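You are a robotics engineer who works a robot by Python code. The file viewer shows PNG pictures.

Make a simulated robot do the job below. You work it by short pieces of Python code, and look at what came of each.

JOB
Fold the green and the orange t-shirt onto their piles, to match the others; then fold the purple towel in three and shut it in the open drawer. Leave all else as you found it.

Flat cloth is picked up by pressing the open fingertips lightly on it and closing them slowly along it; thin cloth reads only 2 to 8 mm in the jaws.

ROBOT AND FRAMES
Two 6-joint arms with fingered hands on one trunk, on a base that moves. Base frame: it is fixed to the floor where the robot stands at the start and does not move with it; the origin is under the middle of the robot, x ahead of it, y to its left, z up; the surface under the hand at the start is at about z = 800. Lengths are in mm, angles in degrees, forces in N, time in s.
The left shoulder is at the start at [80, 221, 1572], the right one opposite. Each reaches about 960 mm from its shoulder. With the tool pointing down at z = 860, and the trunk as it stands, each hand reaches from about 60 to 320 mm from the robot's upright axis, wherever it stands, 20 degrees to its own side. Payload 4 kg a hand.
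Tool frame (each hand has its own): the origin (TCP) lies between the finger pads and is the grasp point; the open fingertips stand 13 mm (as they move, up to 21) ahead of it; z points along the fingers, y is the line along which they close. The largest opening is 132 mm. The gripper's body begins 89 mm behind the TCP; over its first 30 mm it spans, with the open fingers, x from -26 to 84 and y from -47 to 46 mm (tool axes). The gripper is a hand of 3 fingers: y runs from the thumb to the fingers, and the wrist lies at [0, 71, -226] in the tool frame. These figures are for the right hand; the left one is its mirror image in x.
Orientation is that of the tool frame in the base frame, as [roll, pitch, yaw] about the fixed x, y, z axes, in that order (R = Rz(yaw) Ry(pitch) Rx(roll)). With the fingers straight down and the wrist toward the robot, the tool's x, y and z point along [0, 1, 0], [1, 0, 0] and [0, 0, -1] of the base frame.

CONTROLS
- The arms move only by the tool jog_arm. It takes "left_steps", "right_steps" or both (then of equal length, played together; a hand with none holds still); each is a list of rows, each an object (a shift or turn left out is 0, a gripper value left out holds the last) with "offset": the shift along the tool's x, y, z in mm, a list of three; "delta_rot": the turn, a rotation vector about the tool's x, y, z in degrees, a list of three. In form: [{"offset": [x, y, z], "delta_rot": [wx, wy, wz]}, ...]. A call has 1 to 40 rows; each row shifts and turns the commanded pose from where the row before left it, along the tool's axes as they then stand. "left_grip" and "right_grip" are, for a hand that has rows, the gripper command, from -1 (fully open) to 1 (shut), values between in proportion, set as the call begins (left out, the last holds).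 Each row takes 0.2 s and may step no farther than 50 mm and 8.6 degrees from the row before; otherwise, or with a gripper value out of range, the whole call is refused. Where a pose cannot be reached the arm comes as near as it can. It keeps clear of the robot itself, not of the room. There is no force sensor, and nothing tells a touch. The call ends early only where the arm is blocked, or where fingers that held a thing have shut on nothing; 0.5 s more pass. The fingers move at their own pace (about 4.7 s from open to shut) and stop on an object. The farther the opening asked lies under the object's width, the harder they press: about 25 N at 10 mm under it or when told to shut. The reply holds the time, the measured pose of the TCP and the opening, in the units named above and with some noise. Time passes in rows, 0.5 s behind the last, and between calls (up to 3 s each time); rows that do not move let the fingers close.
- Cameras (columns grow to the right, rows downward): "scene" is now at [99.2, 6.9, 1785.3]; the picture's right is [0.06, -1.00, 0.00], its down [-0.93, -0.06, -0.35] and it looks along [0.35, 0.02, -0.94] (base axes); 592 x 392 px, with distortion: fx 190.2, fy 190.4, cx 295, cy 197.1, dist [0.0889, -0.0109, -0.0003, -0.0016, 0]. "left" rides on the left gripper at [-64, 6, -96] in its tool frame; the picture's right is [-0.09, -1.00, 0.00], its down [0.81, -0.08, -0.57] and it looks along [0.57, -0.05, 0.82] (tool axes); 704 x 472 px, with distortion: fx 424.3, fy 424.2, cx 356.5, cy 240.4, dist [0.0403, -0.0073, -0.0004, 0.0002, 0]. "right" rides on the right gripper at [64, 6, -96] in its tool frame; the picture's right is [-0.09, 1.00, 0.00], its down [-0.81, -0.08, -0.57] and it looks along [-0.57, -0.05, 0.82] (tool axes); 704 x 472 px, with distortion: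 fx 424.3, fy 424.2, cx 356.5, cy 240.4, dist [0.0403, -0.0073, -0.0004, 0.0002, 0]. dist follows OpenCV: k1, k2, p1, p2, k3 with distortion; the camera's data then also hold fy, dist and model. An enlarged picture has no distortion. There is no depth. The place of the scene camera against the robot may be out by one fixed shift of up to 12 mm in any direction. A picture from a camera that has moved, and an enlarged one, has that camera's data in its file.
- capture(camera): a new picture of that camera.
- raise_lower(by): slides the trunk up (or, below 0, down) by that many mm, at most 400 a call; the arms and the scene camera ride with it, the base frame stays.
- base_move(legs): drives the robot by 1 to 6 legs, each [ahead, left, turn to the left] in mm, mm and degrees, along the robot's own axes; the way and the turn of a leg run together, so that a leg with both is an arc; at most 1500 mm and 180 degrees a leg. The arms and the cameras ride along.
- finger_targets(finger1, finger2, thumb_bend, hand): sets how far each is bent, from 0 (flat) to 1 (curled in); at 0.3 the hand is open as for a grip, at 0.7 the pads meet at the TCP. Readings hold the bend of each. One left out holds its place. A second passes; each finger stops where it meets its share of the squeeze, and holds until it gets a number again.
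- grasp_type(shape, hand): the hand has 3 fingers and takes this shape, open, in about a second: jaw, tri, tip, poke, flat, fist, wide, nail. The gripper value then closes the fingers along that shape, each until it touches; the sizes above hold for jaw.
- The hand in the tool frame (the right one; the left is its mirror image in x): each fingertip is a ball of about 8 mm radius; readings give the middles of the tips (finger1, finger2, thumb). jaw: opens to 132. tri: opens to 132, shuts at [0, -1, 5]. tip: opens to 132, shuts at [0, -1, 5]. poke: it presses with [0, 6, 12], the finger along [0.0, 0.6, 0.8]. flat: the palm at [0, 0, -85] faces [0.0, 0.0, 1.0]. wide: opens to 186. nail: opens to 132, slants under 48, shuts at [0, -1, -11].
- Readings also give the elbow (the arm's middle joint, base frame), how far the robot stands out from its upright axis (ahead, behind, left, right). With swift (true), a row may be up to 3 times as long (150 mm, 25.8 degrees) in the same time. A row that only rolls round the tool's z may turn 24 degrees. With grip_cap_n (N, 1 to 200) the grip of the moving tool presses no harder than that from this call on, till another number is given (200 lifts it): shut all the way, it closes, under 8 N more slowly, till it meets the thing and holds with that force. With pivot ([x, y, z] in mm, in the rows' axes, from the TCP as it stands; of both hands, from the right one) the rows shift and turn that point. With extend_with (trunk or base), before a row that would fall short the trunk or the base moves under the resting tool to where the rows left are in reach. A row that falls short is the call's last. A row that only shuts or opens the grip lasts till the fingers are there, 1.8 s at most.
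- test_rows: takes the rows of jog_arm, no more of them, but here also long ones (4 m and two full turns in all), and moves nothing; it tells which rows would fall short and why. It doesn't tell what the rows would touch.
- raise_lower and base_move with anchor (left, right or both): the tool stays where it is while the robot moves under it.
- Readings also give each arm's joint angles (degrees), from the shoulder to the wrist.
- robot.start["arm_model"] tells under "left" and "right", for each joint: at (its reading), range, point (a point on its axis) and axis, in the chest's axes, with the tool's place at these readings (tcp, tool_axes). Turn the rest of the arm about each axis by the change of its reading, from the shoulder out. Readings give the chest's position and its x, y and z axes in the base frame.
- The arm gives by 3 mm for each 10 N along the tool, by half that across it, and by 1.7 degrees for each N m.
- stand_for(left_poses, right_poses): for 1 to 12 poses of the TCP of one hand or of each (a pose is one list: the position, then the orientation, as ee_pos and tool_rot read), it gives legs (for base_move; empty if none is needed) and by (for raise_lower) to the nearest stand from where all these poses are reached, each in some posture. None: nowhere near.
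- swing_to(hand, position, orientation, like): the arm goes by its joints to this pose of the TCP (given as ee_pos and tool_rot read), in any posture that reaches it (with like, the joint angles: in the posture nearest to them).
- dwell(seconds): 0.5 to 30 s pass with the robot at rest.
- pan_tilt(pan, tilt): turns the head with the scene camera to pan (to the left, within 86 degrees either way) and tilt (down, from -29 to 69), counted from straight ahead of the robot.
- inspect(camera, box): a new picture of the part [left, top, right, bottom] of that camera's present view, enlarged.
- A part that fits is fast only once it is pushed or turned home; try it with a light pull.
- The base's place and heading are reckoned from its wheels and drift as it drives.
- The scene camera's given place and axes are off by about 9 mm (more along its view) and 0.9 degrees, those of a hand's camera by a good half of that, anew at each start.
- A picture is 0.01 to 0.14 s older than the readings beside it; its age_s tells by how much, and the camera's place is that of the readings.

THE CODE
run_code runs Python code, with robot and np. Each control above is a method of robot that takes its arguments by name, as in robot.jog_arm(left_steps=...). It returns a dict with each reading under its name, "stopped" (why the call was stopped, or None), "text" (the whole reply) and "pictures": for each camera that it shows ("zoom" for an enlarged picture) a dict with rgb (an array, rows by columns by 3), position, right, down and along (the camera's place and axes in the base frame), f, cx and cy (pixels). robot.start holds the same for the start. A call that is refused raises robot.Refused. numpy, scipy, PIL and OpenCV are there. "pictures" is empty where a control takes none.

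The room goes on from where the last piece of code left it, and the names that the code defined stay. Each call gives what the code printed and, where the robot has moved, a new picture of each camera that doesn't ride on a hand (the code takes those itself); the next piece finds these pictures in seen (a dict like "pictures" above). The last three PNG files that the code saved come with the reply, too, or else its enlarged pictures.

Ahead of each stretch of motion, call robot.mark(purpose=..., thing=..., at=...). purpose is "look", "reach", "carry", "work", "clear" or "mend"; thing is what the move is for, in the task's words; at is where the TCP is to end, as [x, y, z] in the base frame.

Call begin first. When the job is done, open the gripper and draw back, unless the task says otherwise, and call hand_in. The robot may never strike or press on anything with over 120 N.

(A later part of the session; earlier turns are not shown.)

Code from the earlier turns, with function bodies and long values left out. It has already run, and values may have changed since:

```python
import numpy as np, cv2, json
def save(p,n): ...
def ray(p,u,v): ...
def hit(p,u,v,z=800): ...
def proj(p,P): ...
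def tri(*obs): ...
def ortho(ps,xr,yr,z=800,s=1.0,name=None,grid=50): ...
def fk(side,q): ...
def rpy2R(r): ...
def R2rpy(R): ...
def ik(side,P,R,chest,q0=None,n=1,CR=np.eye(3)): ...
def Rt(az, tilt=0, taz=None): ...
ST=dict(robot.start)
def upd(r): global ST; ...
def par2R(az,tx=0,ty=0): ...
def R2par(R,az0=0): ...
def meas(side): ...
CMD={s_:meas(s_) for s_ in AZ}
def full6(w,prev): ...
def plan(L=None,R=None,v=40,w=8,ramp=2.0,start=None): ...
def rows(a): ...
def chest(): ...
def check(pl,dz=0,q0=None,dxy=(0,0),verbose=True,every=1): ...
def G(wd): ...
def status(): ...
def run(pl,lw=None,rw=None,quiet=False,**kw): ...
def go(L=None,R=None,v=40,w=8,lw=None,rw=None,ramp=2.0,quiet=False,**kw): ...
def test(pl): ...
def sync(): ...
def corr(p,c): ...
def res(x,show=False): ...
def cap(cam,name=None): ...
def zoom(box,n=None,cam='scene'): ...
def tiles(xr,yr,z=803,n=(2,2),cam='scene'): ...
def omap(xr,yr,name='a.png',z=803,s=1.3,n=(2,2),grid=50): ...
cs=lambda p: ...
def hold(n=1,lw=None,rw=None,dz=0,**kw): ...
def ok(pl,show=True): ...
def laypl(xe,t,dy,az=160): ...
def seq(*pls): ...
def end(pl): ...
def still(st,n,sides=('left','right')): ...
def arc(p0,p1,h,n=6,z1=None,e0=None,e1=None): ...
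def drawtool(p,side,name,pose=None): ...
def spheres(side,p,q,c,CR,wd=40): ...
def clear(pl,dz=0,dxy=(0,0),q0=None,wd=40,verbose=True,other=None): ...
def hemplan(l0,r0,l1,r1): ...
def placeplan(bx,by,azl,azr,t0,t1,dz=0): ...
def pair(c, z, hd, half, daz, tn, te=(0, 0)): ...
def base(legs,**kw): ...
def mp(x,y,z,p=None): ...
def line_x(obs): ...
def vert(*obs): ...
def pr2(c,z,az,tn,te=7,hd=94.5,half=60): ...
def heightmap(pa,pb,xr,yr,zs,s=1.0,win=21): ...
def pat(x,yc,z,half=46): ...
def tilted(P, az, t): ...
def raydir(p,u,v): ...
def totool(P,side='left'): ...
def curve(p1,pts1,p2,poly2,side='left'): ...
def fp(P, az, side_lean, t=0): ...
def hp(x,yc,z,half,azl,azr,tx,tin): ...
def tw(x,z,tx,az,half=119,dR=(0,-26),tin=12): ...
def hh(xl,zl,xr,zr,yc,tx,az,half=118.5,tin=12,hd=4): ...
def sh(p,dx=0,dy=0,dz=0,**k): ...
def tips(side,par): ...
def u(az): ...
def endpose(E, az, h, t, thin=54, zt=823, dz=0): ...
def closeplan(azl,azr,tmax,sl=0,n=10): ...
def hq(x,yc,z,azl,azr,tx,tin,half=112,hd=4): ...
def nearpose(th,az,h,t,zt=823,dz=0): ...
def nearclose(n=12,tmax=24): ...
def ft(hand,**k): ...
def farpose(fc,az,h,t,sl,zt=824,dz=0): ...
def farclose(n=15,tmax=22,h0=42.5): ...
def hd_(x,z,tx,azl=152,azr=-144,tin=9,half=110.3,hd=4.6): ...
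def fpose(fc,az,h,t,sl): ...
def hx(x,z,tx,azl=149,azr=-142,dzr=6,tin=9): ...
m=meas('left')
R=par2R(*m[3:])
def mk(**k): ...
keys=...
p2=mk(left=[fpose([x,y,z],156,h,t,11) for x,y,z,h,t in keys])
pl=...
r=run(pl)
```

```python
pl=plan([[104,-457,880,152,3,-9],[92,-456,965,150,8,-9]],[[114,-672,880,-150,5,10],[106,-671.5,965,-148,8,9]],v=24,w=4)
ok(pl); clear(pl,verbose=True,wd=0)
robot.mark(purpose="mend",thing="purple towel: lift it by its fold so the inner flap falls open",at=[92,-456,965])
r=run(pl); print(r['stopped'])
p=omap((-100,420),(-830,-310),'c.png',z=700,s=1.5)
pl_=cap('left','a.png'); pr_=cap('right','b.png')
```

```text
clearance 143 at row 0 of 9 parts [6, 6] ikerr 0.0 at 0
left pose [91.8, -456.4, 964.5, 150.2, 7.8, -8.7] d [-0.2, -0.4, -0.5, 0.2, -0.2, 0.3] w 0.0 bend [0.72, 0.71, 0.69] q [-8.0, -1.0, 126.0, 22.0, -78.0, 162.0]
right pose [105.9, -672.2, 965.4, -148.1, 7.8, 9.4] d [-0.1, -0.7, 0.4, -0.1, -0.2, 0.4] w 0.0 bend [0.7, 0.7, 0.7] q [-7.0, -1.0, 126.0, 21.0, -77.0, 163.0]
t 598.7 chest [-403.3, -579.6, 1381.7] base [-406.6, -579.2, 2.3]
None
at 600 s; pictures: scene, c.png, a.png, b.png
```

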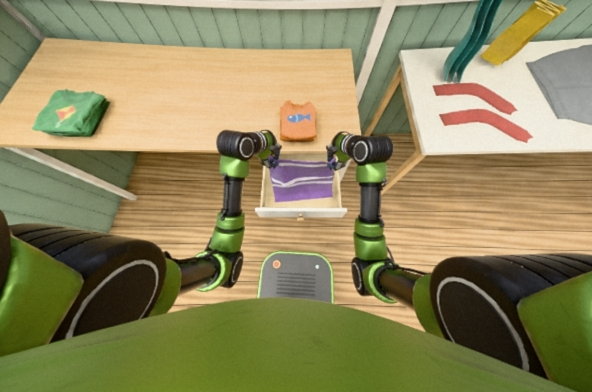

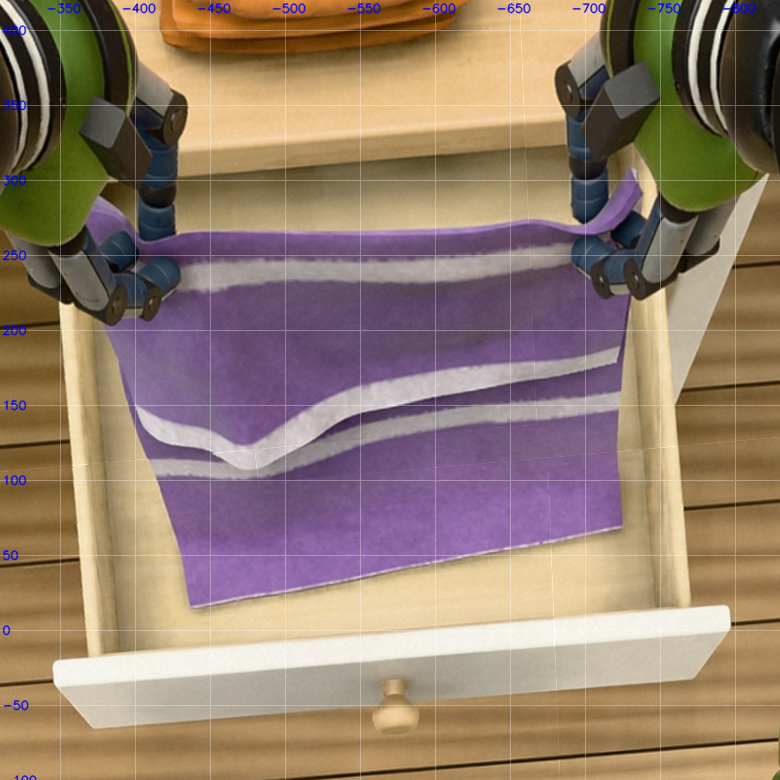

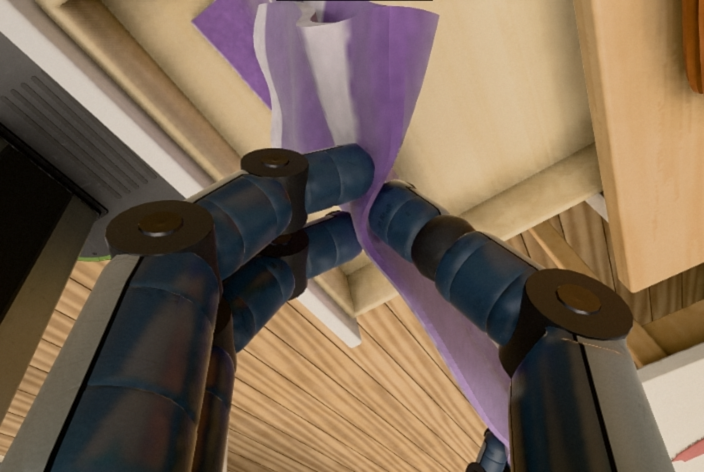

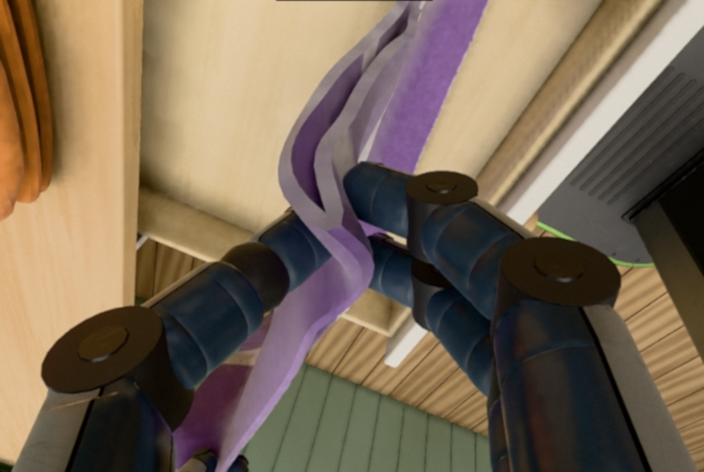

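```python
def pair(xc,zr,dzl=18,tx=8,yo=0,dxl=0,azl=150,azr=-148,half=108.5,hd=4.6,tin=9):
    yc=-569+(xc+15)*np.tan(np.radians(4.6))-6.5+yo
    s_,c_=np.sin(np.radians(hd)),np.cos(np.radians(hd))
    return [xc-half*s_+dxl,yc+half*c_,zr+dzl,azl,tx,-tin],[xc+half*s_,yc-half*c_,zr,azr,tx,tin]
W=[pair(102,968,14,8,6),pair(112,967,21,8,8)]
pl=plan([w[0] for w in W],[w[1] for w in W],v=8,w=4)
ok(pl)
robot.mark(purpose="work",thing="purple towel: lay its first third straight in the drawer",at=[float(v) for v in W[-1][0][:3]])
r=run(pl); print(r['stopped'])
p=omap((-100,420),(-830,-310),'c.png',z=690,s=1.5)
```

```text
left pose [103.2, -449.2, 987.0, 150.2, 7.7, -8.7] d [-0.1, -0.1, -1.0, 0.2, -0.3, 0.3] w 0.0 bend [0.72, 0.71, 0.69] q [-6.0, 3.0, 126.0, 22.0, -82.0, 162.0]
right pose [120.4, -666.0, 967.5, -148.1, 7.8, 9.4] d [-0.3, -0.6, 0.5, -0.1, -0.2, 0.4] w 0.0 bend [0.7, 0.7, 0.7] q [-7.0, 2.0, 124.0, 20.0, -77.0, 164.0]
t 601.9 chest [-403.2, -579.6, 1381.7] base [-406.6, -579.2, 2.3]
None
at 602 s; pictures: scene, c.png
```

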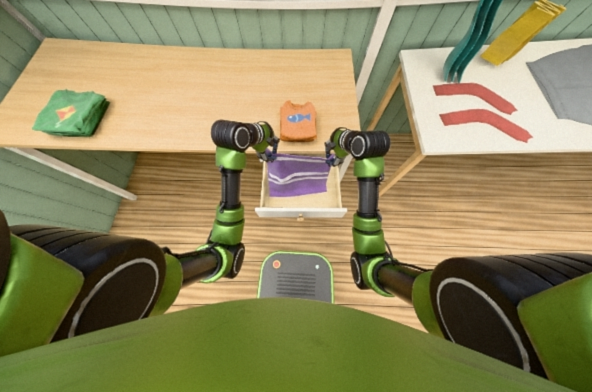

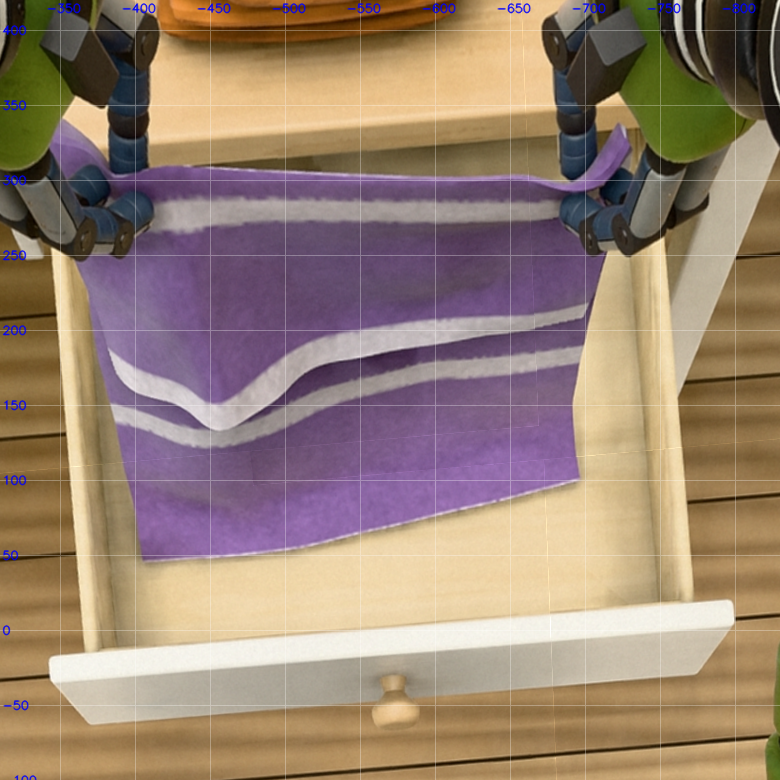

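```python
a,b=pair(100,990,20,8,4,dxl=4); a[4]=16
c,d=pair(72,998,20,8,3,dxl=10); c[4]=25
pl=plan([a,c],[b,d],v=10,w=4)
ok(pl); clear(pl,verbose=True,wd=0)
robot.mark(purpose="work",thing="purple towel: lay its first third straight in the drawer",at=[float(v) for v in c[:3]])
r=run(pl); print(r['stopped'])
p=omap((-100,420),(-830,-310),'c.png',z=690,s=1.5)
pl_=cap('left','a.png'); pr_=cap('right','b.png')
```

```text
clearance 148 at row 0 of 8 parts [6, 6] ikerr 0.0 at 5
left pose [73.6, -457.1, 1017.8, 149.9, 24.8, -8.7] d [0.3, 0.2, -0.2, -0.1, -0.2, 0.3] w 0.0 bend [0.72, 0.71, 0.69] q [-10.0, -10.0, 139.0, 19.0, -65.0, 158.0]
right pose [80.3, -674.2, 998.1, -148.1, 7.8, 9.4] d [-0.4, -0.5, 0.1, -0.1, -0.2, 0.4] w 0.0 bend [0.7, 0.7, 0.7] q [-7.0, -1.0, 133.0, 20.0, -83.0, 166.0]
t 604.5 chest [-404.1, -579.7, 1381.7] base [-406.6, -579.2, 2.3]
None
at 606 s; pictures: scene, c.png, a.png, b.png
```

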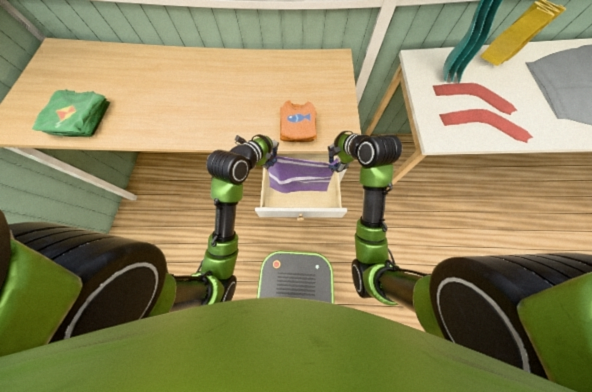

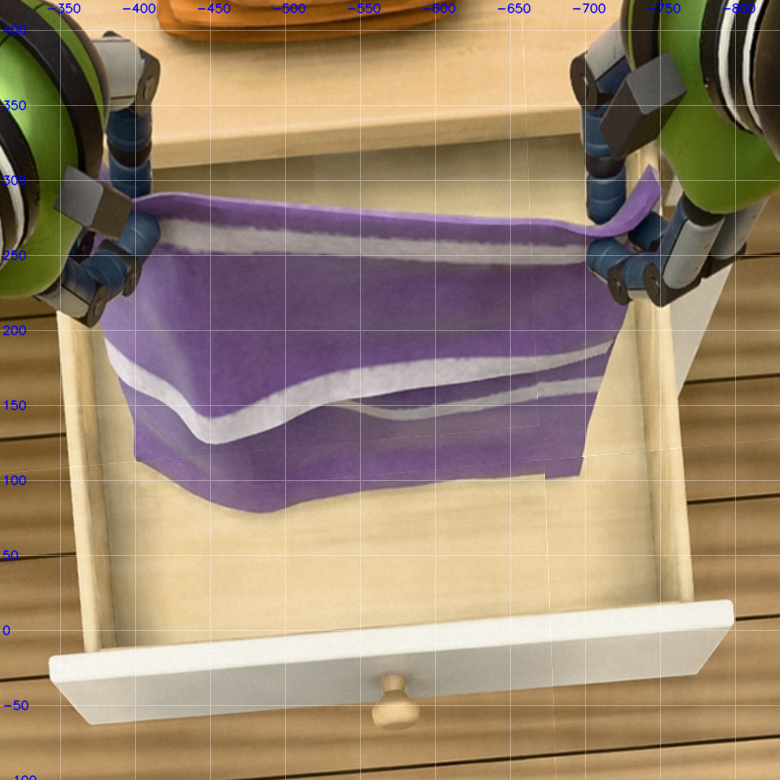

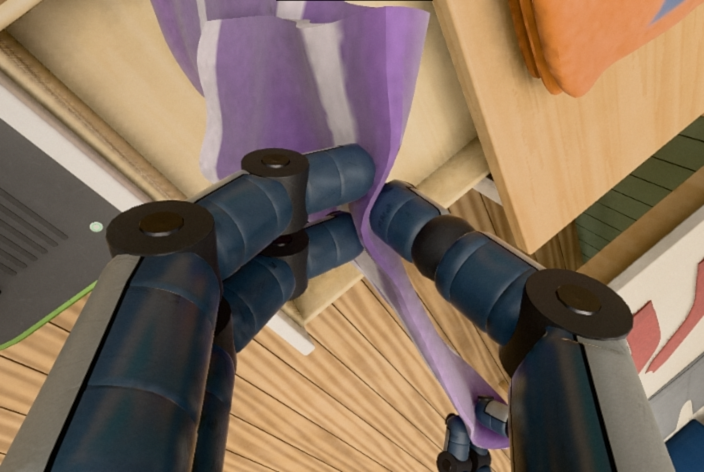

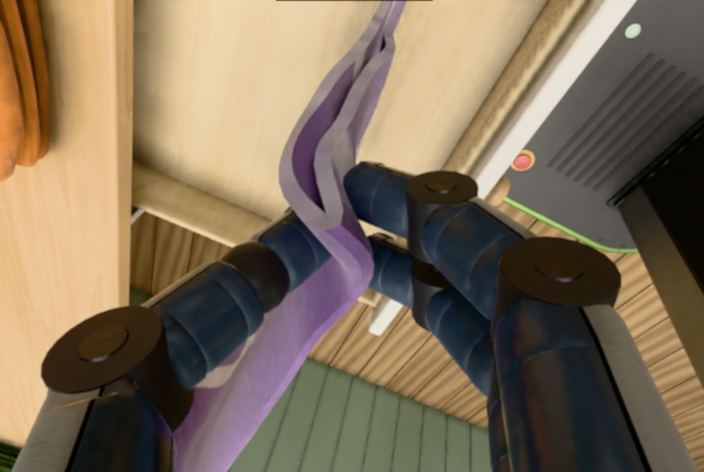

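```python
def pr2(xc,zr,dzl=16,txl=25,txr=8,yo=0,dxl=16,**k):
    a,b=pair(xc,zr,dzl,txr,yo,dxl=dxl,**k); a[4]=txl; return a,b
W=[pr2(54,991,17,dxl=10,yo=2),pr2(50,982,16,dxl=10,yo=1),pr2(66,972,dxl=13),pr2(92,959),pr2(135,922,txr=10)]
pl=plan([w[0] for w in W],[w[1] for w in W],v=12,w=4)
ok(pl); clear(pl,verbose=True,wd=0)
robot.mark(purpose="work",thing="purple towel: lay its first third in the drawer",at=[float(v) for v in W[-1][0][:3]])
r=run(pl); print(r['stopped'])
p=omap((-100,420),(-830,-310),'c.png',z=690,s=1.5)
pl_=cap('left','a.png'); pr_=cap('right','b.png')
```

```text
clearance 147 at row 14 of 14 parts [6, 6] ikerr 0.0 at 1
left pose [142.8, -455.2, 937.7, 149.9, 24.8, -8.7] d [0.5, 0.1, -0.3, -0.1, -0.2, 0.3] w 0.0 bend [0.72, 0.71, 0.69] q [-8.0, -6.0, 120.0, 25.0, -52.0, 150.0]
right pose [143.7, -671.7, 922.1, -148.0, 9.8, 9.1] d [-0.0, -0.1, 0.1, 0.0, -0.2, 0.1] w 0.0 bend [0.7, 0.7, 0.7] q [-6.0, 1.0, 116.0, 22.0, -68.0, 158.0]
t 611.1 chest [-403.3, -579.6, 1381.7] base [-406.6, -579.2, 2.3]
None
at 611 s; pictures: scene, c.png, a.png, b.png
```

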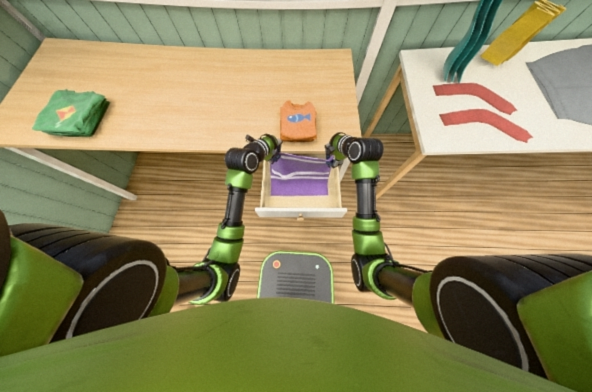

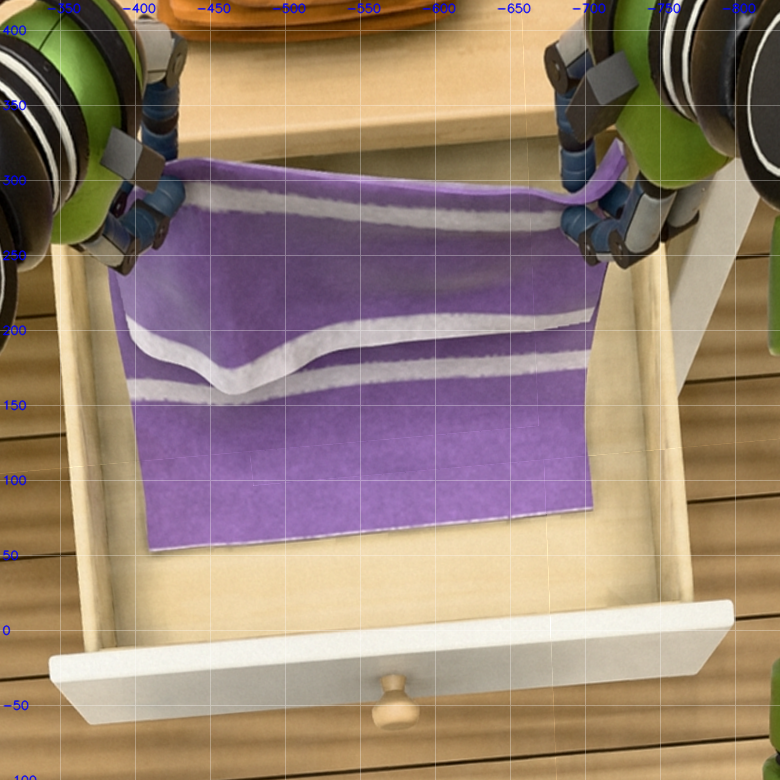

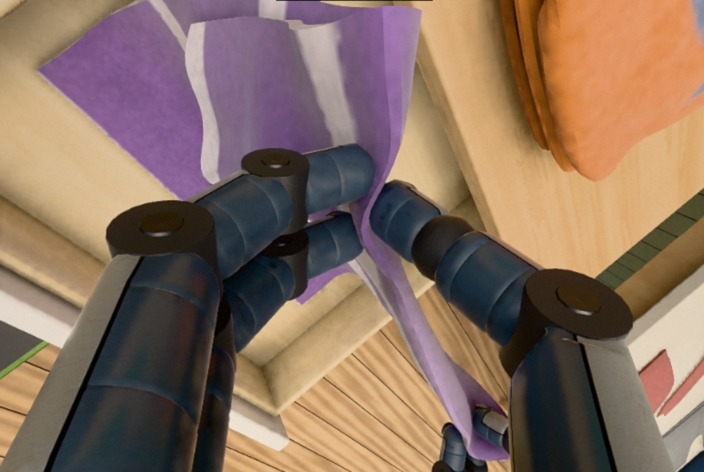

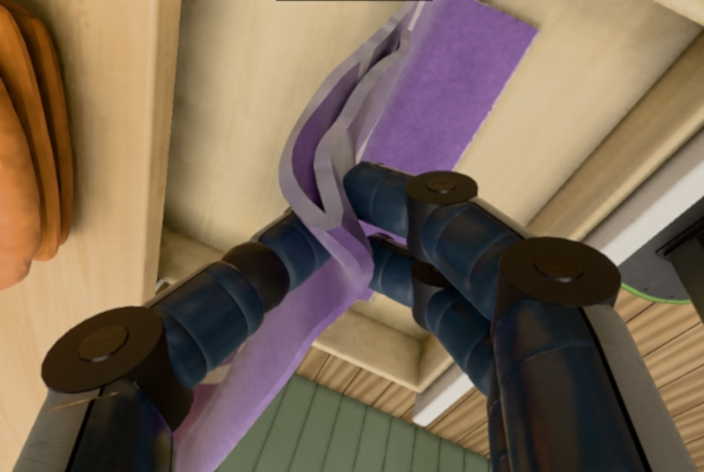

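```python
W=[pr2(170,888,txr=13,yo=4,dxl=14),pr2(198,855,txr=16,yo=5,dxl=12),pr2(206,830,txr=18,yo=5,dxl=11)]
pl=plan([w[0] for w in W],[w[1] for w in W],v=12,w=4)
ok(pl); clear(pl,verbose=True,wd=0)
robot.mark(purpose="work",thing="purple towel: lay its first third up to the far fold",at=[float(v) for v in W[-1][0][:3]])
r=run(pl); print(r['stopped'])
p=omap((-100,420),(-830,-310),'c.png',z=690,s=1.5)
pl_=cap('left','a.png'); pr_=cap('right','b.png')
```

```text
clearance 145 at row 12 of 12 parts [6, 6] ikerr 0.0 at 0
left pose [208.2, -444.1, 845.2, 150.0, 24.9, -8.8] d [-0.1, 0.5, -0.8, 0.0, -0.1, 0.2] w 0.0 bend [0.72, 0.71, 0.69] q [-5.0, 2.0, 96.0, 35.0, -39.0, 136.0]
right pose [214.7, -661.0, 830.5, -148.1, 18.1, 9.2] d [-0.0, -0.1, 0.5, -0.1, 0.1, 0.2] w 0.0 bend [0.7, 0.7, 0.7] q [-7.0, 4.0, 94.0, 28.0, -43.0, 146.0]
t 614.2 chest [-402.9, -579.5, 1381.7] base [-406.6, -579.2, 2.3]
None
at 614 s; pictures: scene, c.png, a.png, b.png
```

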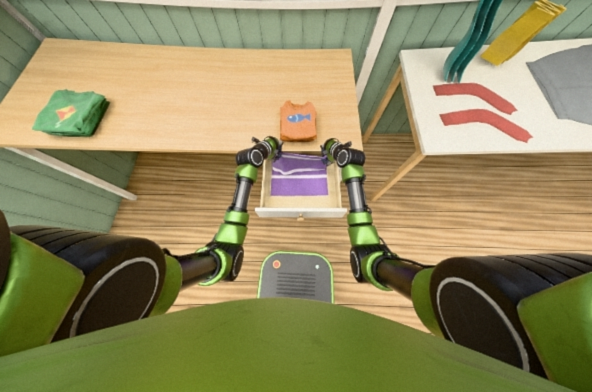

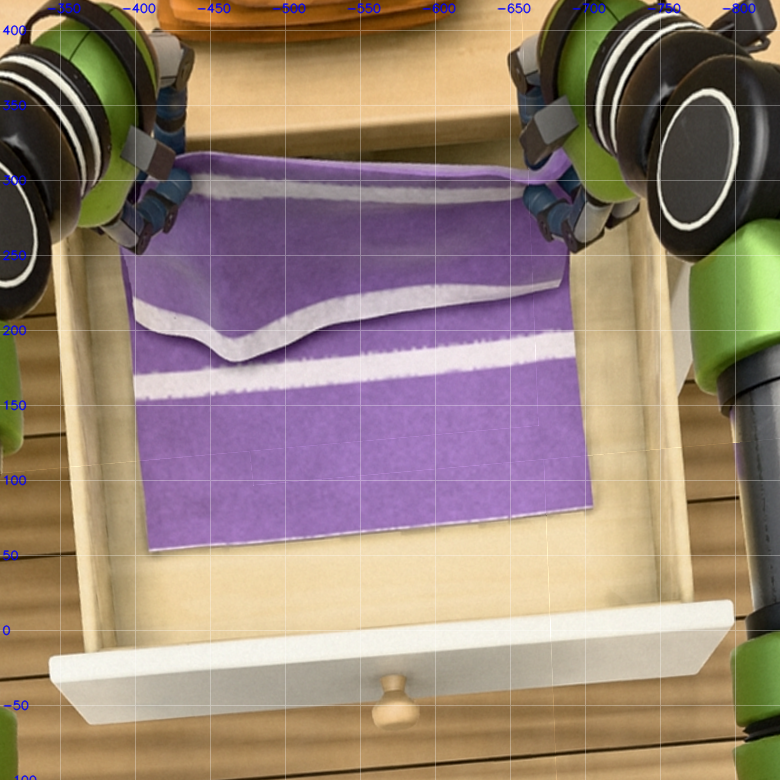

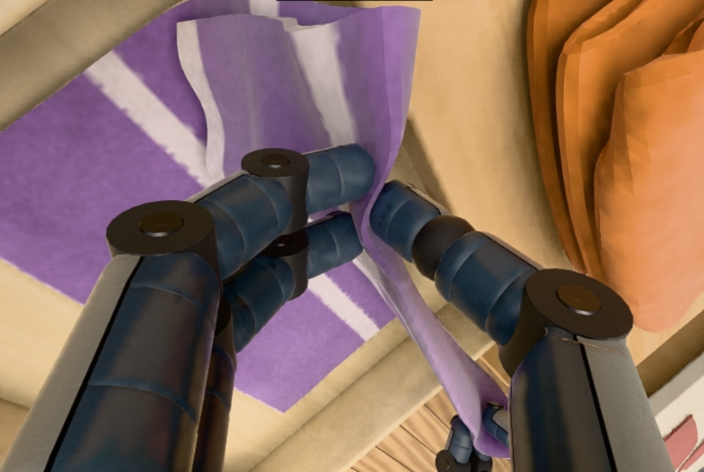

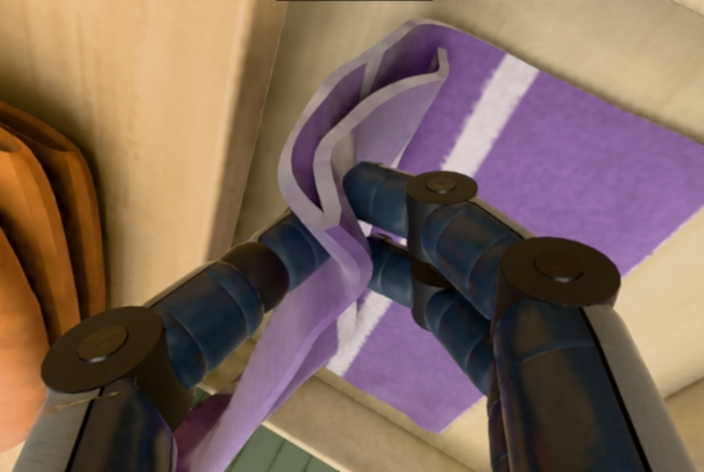

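```python
W=[pr2(216,829,16,txr=20,txl=28,yo=5,dxl=10,azl=173,azr=-160,half=109.5)]
pl=plan([w[0] for w in W],[w[1] for w in W],v=8,w=5)
ok(pl); clear(pl,verbose=True,wd=0)
r=run(pl); print(r['stopped'])
p=omap((0,380),(-790,-330),'c.png',z=690,s=1.8)
pl_=cap('left','a.png'); pr_=cap('right','b.png')
```

```text
clearance 138 at row 7 of 7 parts [6, 6] ikerr 5.7 at 7
left pose [217.2, -441.2, 843.7, 171.0, 27.7, -9.4] d [-0.0, 1.6, -1.3, -2.0, -0.3, -0.4] w 0.0 bend [0.72, 0.71, 0.69] q [-8.0, 1.0, 96.0, 12.0, -28.0, 173.0]
right pose [225.0, -660.2, 829.5, -160.0, 20.0, 9.4] d [0.2, 0.9, 0.5, 0.0, -0.0, 0.4] w 0.0 bend [0.7, 0.7, 0.7] q [-9.0, 4.0, 93.0, 15.0, -36.0, 165.0]
t 616.0 chest [-402.8, -579.6, 1381.7] base [-406.6, -579.2, 2.3]
None
at 616 s; pictures: scene, c.png, a.png, b.png
```

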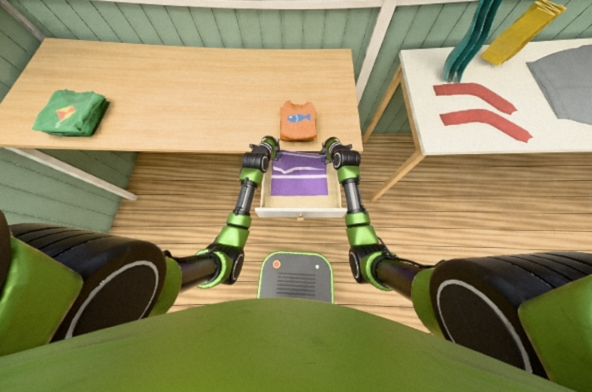

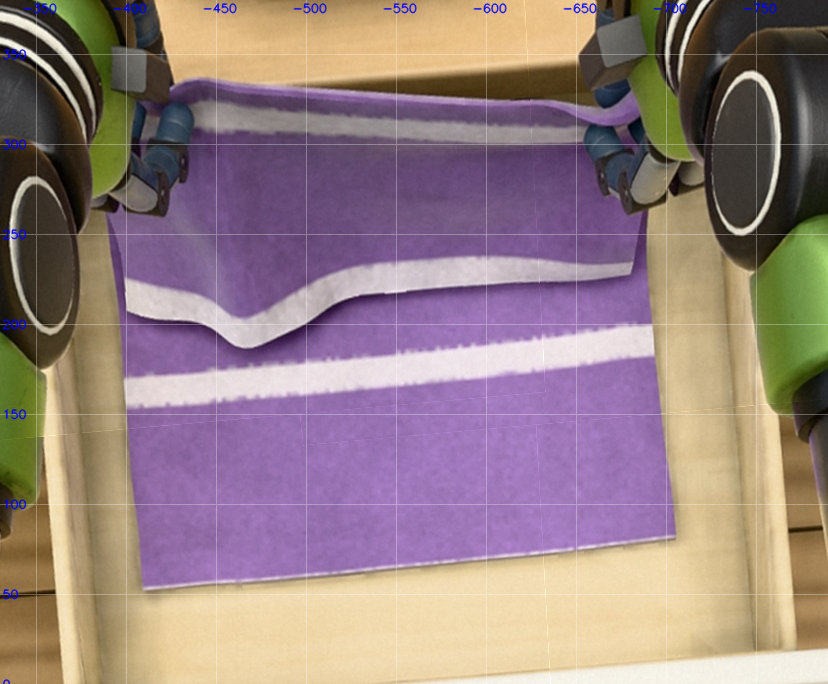

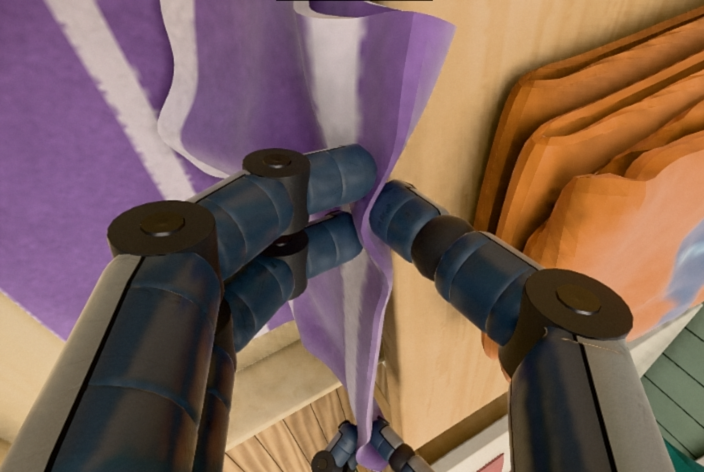

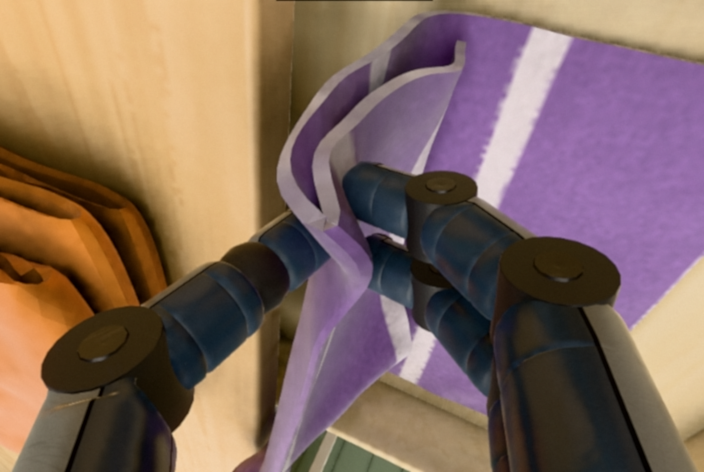

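```python
sync()
print(tri(mp(228,-680,690),(pr_,461,42)))
print(tri(mp(187,-466,690),(pl_,160,125)))
print(tri(mp(187,-466,690),(pr_,408,358)))
print(tri(mp(82,-705,690),(pr_,900,100)) if False else '')
print(tri(mp(191,-692,690),(pr_,551,33)))
print(hit(pr_,430,14,690).round(0),hit(pr_,430,14,700).round(0))
```

```text
(array([ 226. , -678.9,  694.5]), [0.8, 0.8])
(array([ 177.5, -467.7,  706.9]), [0.5, 0.5])
(array([ 174.6, -468.4,  716.4]), [1.6, 1.6])

(array([ 191.6, -692.3,  688.6]), [0.2, 0.2])
[ 245. -683.  690.] [ 244. -686.  700.]
at 616 s; pictures: none, as the robot has not moved
```

```python
def yl(x): return -557+(x-66.5)*np.tan(np.radians(5.0))-6.5+109
def yr(x): return -557+(x-66.5)*np.tan(np.radians(5.0))-6.5-109
Lw=[[215,yl(215),834,169,28,-9],[207,yl(207),826,167,28,-9],[186,yl(186),821,165,28,-9],[162,yl(162),813,163,27,-9],[135,yl(135),792,162,26,-9]]
Rw=[[224,yr(224),826,-159,20,9],[219,yr(219),822,-158,20,9],[204,yr(204),816,-156,21,9],[186,yr(186),804,-155,22,9],[165,yr(165),785,-154,22,9]]
pl=plan(Lw,Rw,v=9,w=4)
ok(pl); clear(pl,verbose=True,wd=0)
robot.mark(purpose="work",thing="purple towel: fold the other two thirds back over the first",at=[float(v) for v in Lw[-1][:3]])
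r=run(pl); print(r['stopped'])
p=omap((0,380),(-790,-330),'c.png',z=690,s=1.8)
pl_=cap('left','a.png'); pr_=cap('right','b.png')
```

```text
clearance 137 at row 2 of 14 parts [6, 6] ikerr 0.0 at 14
left pose [135.7, -448.4, 792.3, 162.1, 26.3, -9.1] d [0.7, 0.1, 0.3, 0.1, 0.3, -0.1] w 0.0 bend [0.72, 0.71, 0.69] q [-9.0, -10.0, 99.0, 27.0, -23.0, 152.0]
right pose [165.0, -664.4, 785.4, -154.6, 22.2, 8.8] d [0.0, -0.5, 0.4, -0.6, 0.2, -0.2] w 0.0 bend [0.7, 0.7, 0.7] q [-10.0, -5.0, 95.0, 24.0, -28.0, 151.0]
t 619.3 chest [-403.6, -579.6, 1381.7] base [-406.6, -579.2, 2.3]
None
at 619 s; pictures: scene, c.png, a.png, b.png
```

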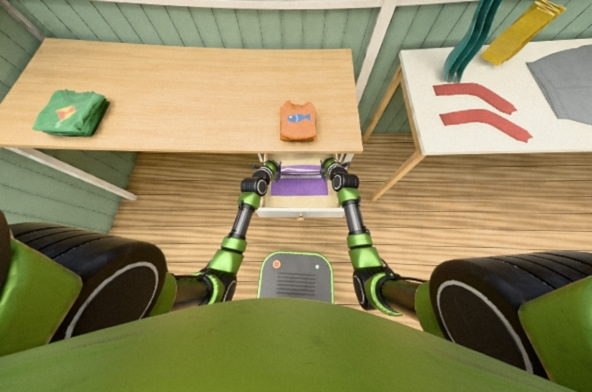

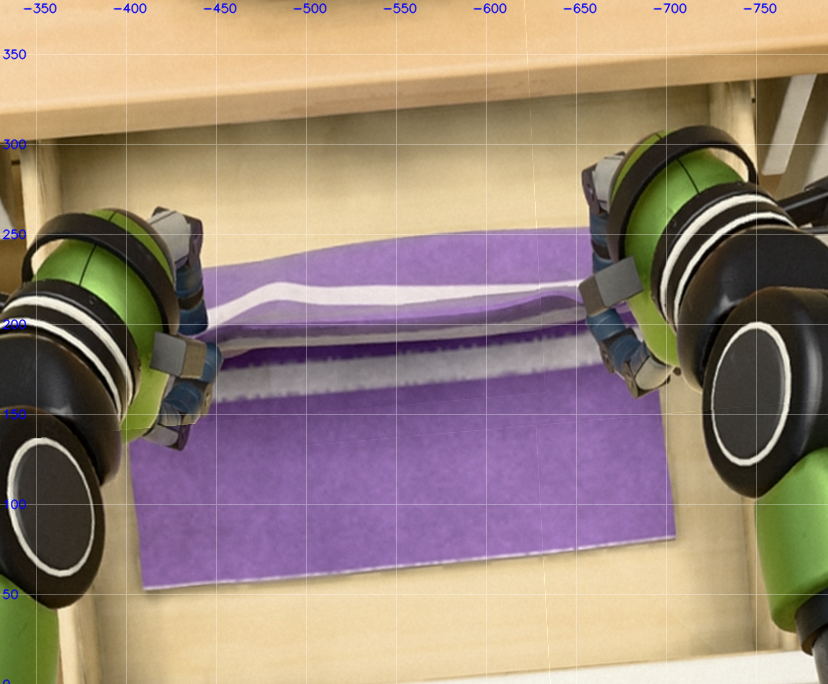

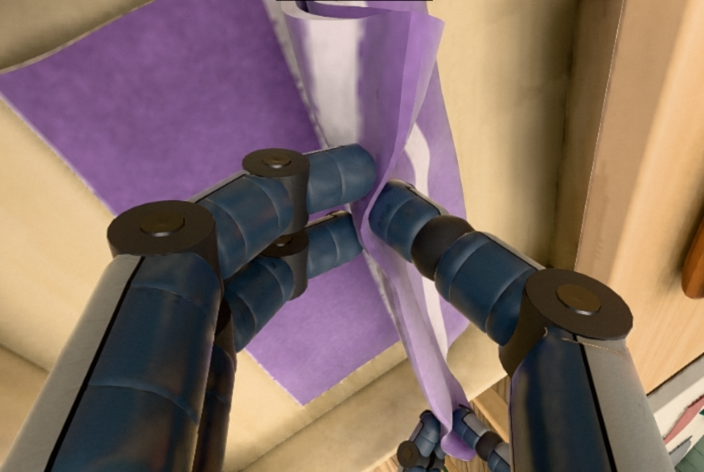

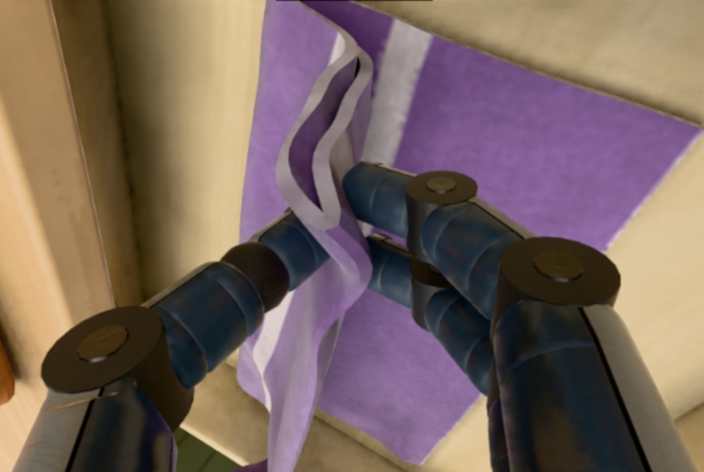

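```python
Lw=[[106,yl(106),766,161,24,-9],[78,yl(78),740,160,20,-9]]
Rw=[[137,yr(137),759,-154,23,9],[110,yr(110),738,-154,24,9]]
pl=plan(Lw,Rw,v=9,w=4)
ok(pl); clear(pl,verbose=True,wd=0)
robot.mark(purpose="work",thing="purple towel: fold the other two thirds back over the first",at=[float(v) for v in Lw[-1][:3]])
r=run(pl); print(r['stopped'])
p=omap((-60,320),(-790,-330),'c.png',z=698,s=1.8)
pl_=cap('left','a.png'); pr_=cap('right','b.png')
```

```text
clearance 139 at row 11 of 11 parts [6, 6] ikerr 0.0 at 11
left pose [78.4, -453.1, 740.0, 160.3, 20.2, -9.2] d [0.4, 0.4, 0.0, 0.3, 0.2, -0.2] w 0.0 bend [0.72, 0.71, 0.69] q [-11.0, -15.0, 96.0, 30.0, -23.0, 148.0]
right pose [109.7, -669.6, 737.8, -154.1, 23.9, 8.9] d [-0.3, -0.9, -0.2, -0.1, -0.1, -0.1] w 0.0 bend [0.7, 0.7, 0.7] q [-11.0, -13.0, 93.0, 34.0, -18.0, 140.0]
t 622.0 chest [-404.2, -579.7, 1381.7] base [-406.5, -579.2, 2.3]
None
at 622 s; pictures: scene, c.png, a.png, b.png
```

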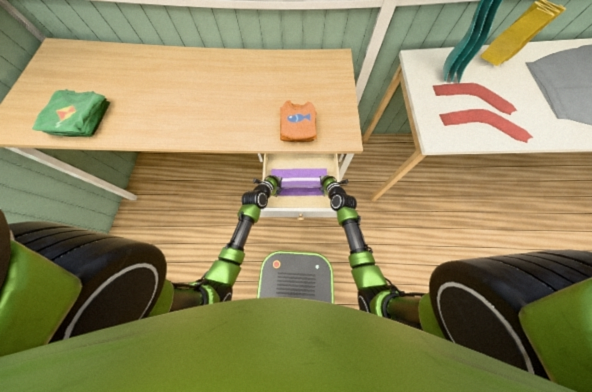

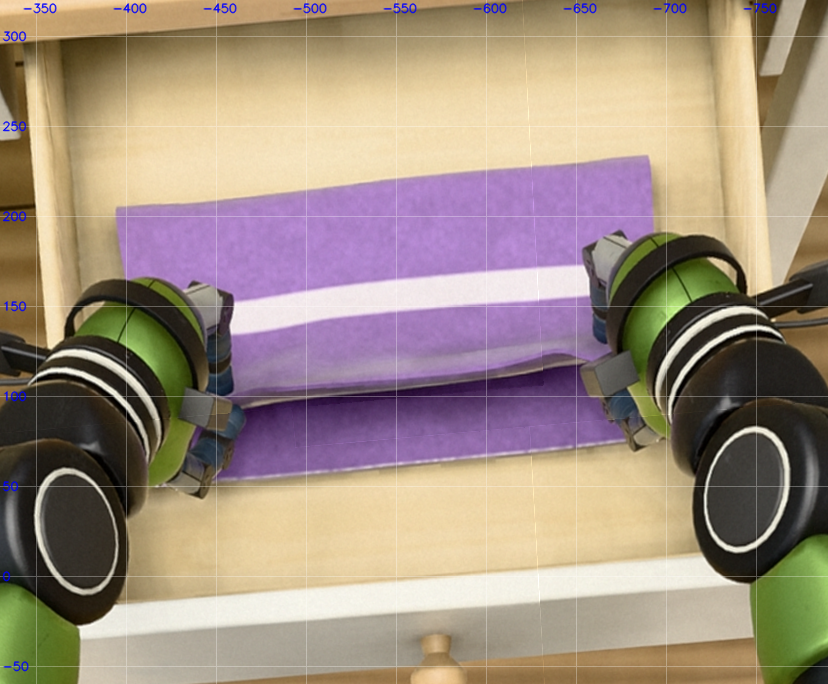

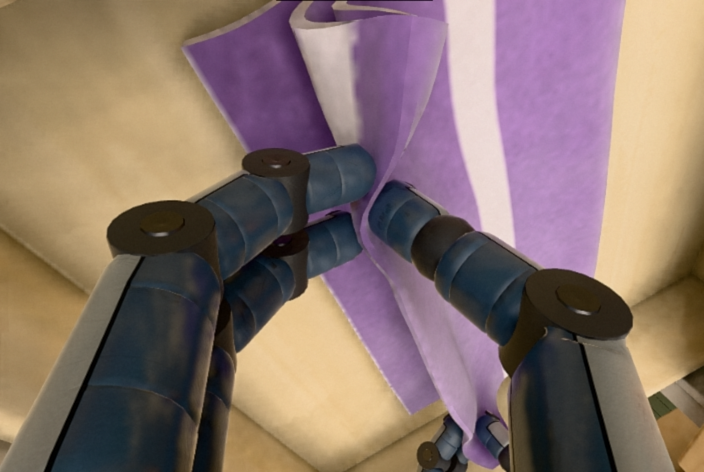

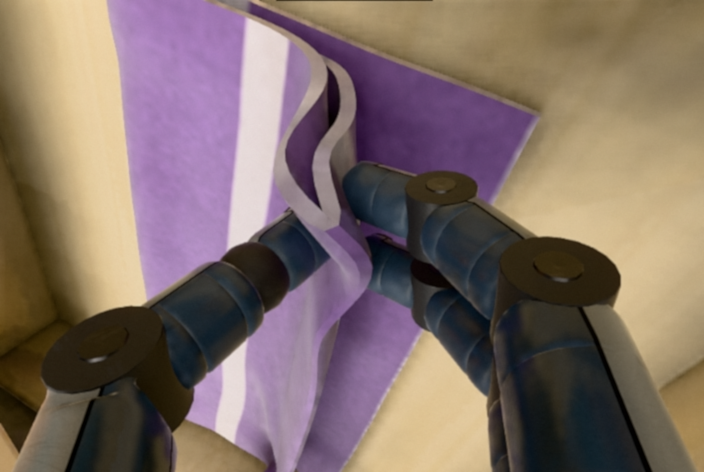

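```python
Lw=[[62,yl(62),728,159,12,-9]]
Rw=[[95,yr(95),728,-154,17,9]]
pl=plan(Lw,Rw,v=7,w=4)
ok(pl)
robot.mark(purpose="work",thing="purple towel: lay the near fold down",at=[float(v) for v in Lw[-1][:3]])
r=run(pl,quiet=True); print(r['stopped'])
n=6
L1=np.array([49,yl(49),724,158,0,-9]); R1=np.array([73,yr(73),724,-154,4,9])
L0=CMD['left'].copy(); R0=CMD['right'].copy()
fs=[0.08,0.25,0.45,0.65,0.85,1.0]
p2=mk(left=[L0+(L1-L0)*f for f in fs],right=[R0+(R1-R0)*f for f in fs])
robot.mark(purpose="clear",thing="purple towel: let go",at=[float(v) for v in L1[:3]])
r=run(p2,lw=30,rw=30); print(r['stopped'])
p=omap((-60,320),(-790,-330),'c.png',z=698,s=1.8)
pl_=cap('left','a.png'); pr_=cap('right','b.png')
```

```text
None
left pose [50.0, -455.3, 724.2, 158.1, 0.3, -9.0] d [1.0, 0.7, 0.2, 0.1, 0.3, 0.0] w 31.5 bend [0.61, 0.61, 0.61] q [-9.0, -9.0, 95.0, 23.0, -46.0, 158.0]
right pose [72.7, -673.0, 723.9, -154.2, 4.2, 8.8] d [-0.3, -1.1, -0.1, -0.2, 0.2, -0.2] w 30.8 bend [0.61, 0.61, 0.61] q [-9.0, -9.0, 94.0, 24.0, -41.0, 156.0]
t 625.4 chest [-403.9, -579.7, 1381.7] base [-406.6, -579.2, 2.3]
None
at 625 s; pictures: scene, c.png, a.png, b.png
```

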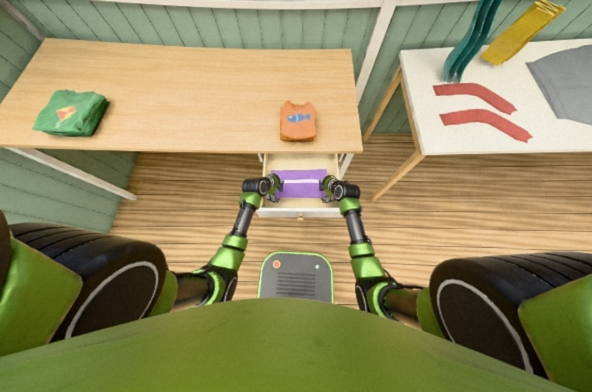

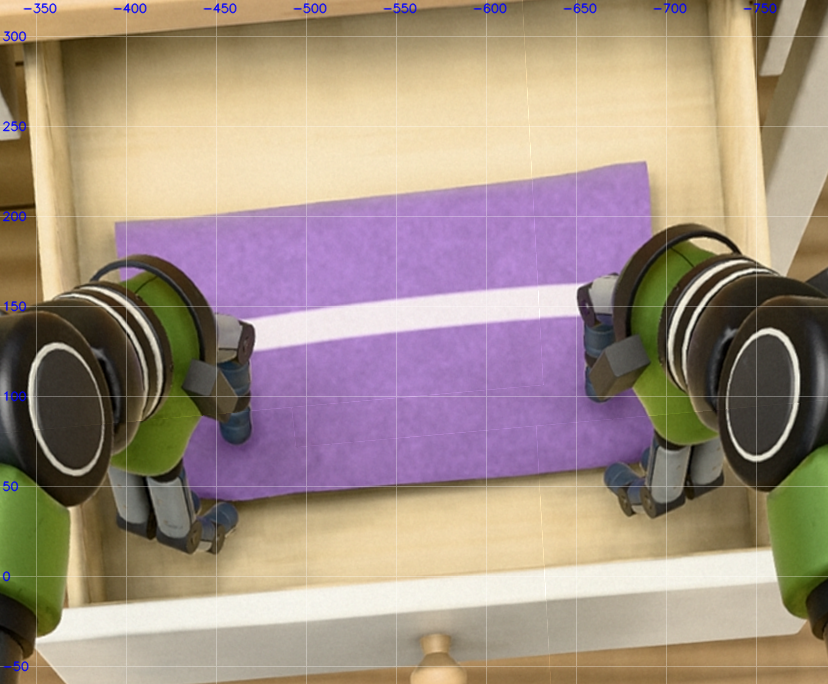

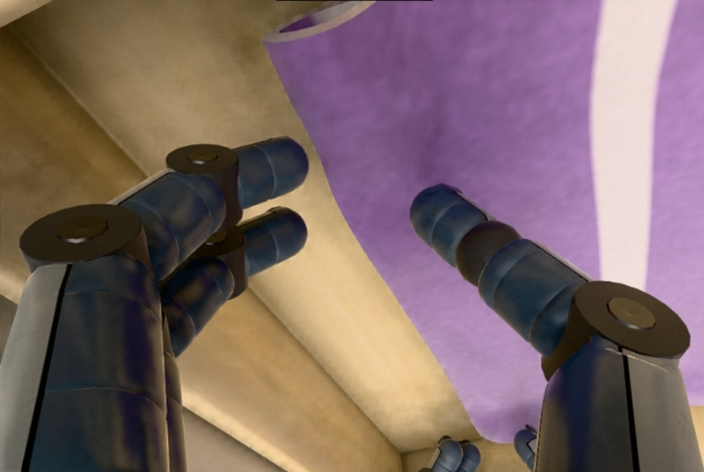

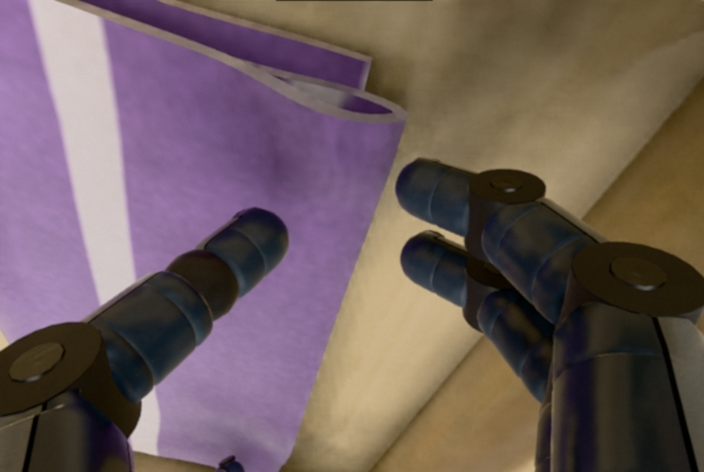

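```python
sync()
print(par2R(94.6,45,3.6).round(2))
p=omap((-160,60),(-830,-310),'c.png',z=765,s=1.7)
hd=np.radians(4.6); e=np.array([np.cos(hd),np.sin(hd),0])
P0=np.array([-37,-571.5,730.])
for az in (95,110,125):
  for tx in (30,45):
    for ty in (3.6,-15):
      st={'left':np.array([*(P0-45*e),az,tx,ty])}
      plx=plan([[*(P0+275*e),az,tx,ty]],None,v=20,start=st)
      print(az,tx,ty,end=' '); 
      try: clear({'left':plx['left']},verbose=True,wd=40,other=[20,-800,900,-150,0,9])
      except Exception as ex: print('err',ex); clear({'left':plx['left']},verbose=True,wd=40)
```

```text
[[-0.7  -0.08  0.71]
 [-0.06  1.    0.06]
 [-0.71 -0.   -0.71]]
95 30 3.6 err list indices must be integers or slices, not str
clearance 16 at row 11 of 18 parts [15, 15] ikerr 0.0 at 16
95 30 -15 err list indices must be integers or slices, not str
clearance 27 at row 11 of 18 parts [15, 15] ikerr 0.0 at 10
95 45 3.6 err list indices must be integers or slices, not str
clearance 18 at row 12 of 18 parts [15, 15] ikerr 0.0 at 2
95 45 -15 err list indices must be integers or slices, not str
clearance 26 at row 12 of 18 parts [15, 15] ikerr 0.0 at 4
110 30 3.6 err list indices must be integers or slices, not str
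clearance 18 at row 11 of 18 parts [15, 15] ikerr 0.0 at 0
110 30 -15 err list indices must be integers or slices, not str
clearance 31 at row 11 of 18 parts [15, 15] ikerr 0.0 at 4
110 45 3.6 err list indices must be integers or slices, not str
clearance 18 at row 11 of 18 parts [15, 15] ikerr 27.2 at 0
110 45 -15 err list indices must be integers or slices, not str
clearance 32 at row 11 of 18 parts [15, 15] ikerr 5.0 at 0
125 30 3.6 err list indices must be integers or slices, not str
clearance 22 at row 9 of 18 parts [5, 6] ikerr 25.2 at 0
125 30 -15 err list indices must be integers or slices, not str
clearance 38 at row 10 of 18 parts [15, 15] ikerr 0.0 at 1
125 45 3.6 err list indices must be integers or slices, not str
clearance 25 at row 11 of 18 parts [15, 15] ikerr 0.0 at 13
125 45 -15 err list indices must be integers or slices, not str
clearance 40 at row 11 of 18 parts [15, 15] ikerr 38.3 at 18
at 625 s; pictures: c.png
```

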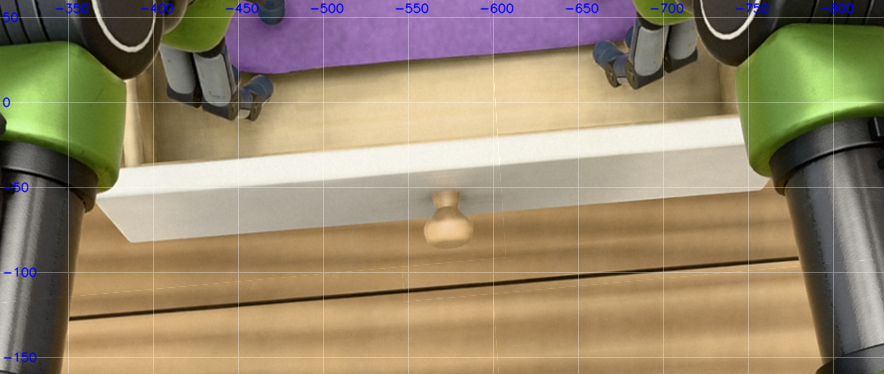

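```python
Lw=[[49,-458,770,152,3,-9],[30,-478,812,138,14,-9],[-35,-525,818,118,29,-7],[-78,-562,785,103,40,-3],[-80,-572,750,97,44,0]]
Rw=[[72,-674,770,-153,4,9],[66,-685,815,-151,4,8],[55,-712,860,-148,4,6],[45,-740,890,-146,4,4],[40,-755,900,-145,4,3]]
pl=plan(Lw,Rw,v=26,w=7)
print(len(pl['left'])); ok(pl); clear(pl,verbose=True,wd=44)
R_=par2R(97,44,0)
for nm,t in (('f1',[-12,30,5]),('f2',[12,30,5]),('th',[0,-30,4])): print(nm,(R_@np.array(t)).round(1))
# fingertip clearance over the front panel
for q in pl['left']:
    R_=par2R(*q[3:]); pts=np.array([q[:3]+R_@np.array(t) for t in ([-12,30,5],[12,30,5],[0,-30,4],[12,62,-42],[-12,62,-42],[0,-62,-42])])
    xf=-37-(pts[:,1]+571.5)*np.tan(hd)
    dx=np.maximum(np.maximum(xf-pts[:,0],pts[:,0]-xf-18),0); dz=np.maximum(pts[:,2]-765,0)
    print(int(np.min(np.hypot(dx,dz))-10),end=' ')
```

```text
16
clearance 132 at row 7 of 15 parts [15, 15] ikerr 0.0 at 0
f1 [ 9.4 31.2  2.1]
f2 [ -7.7  28.3 -14.4]
th [  5.4 -29.8  -0.3]
7 8 17 35 35 35 32 26 24 24 27 29 26 21 21 21
at 625 s; pictures: scene
```

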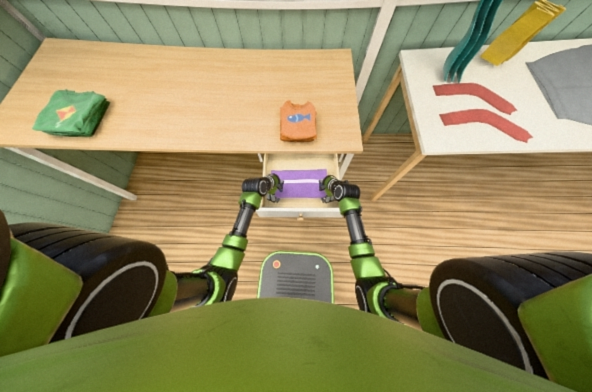

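```python
Lw[-1]=[-78,-573,737,97,44,0]; Lw[-2]=[-80,-562,780,103,40,-3]
pl=plan(Lw,Rw,v=26,w=7)
robot.mark(purpose="reach",thing="drawer front",at=[-78,-573,737])
r=run(pl,lw=46,rw=60); print(r['stopped'])
p=omap((-100,320),(-830,-310),'c.png',z=700,s=1.7)
pl_=cap('left','a.png'); pr_=cap('right','b.png')
```

```text
left pose [-78.4, -573.0, 737.5, 97.2, 43.9, -0.1] d [-0.4, 0.0, 0.5, 0.2, -0.1, -0.1] w 46.8 bend [0.56, 0.56, 0.56] q [-60.0, -28.0, 100.0, -36.0, -15.0, 168.0]
right pose [39.4, -755.2, 900.3, -145.2, 3.7, 3.2] d [-0.6, -0.2, 0.3, -0.2, -0.3, 0.2] w 59.5 bend [0.52, 0.52, 0.52] q [4.0, -12.0, 128.0, 26.0, -78.0, 146.0]
t 629.0 chest [-404.8, -579.6, 1381.7] base [-406.6, -579.2, 2.3]
None
at 629 s; pictures: scene, c.png, a.png, b.png
```

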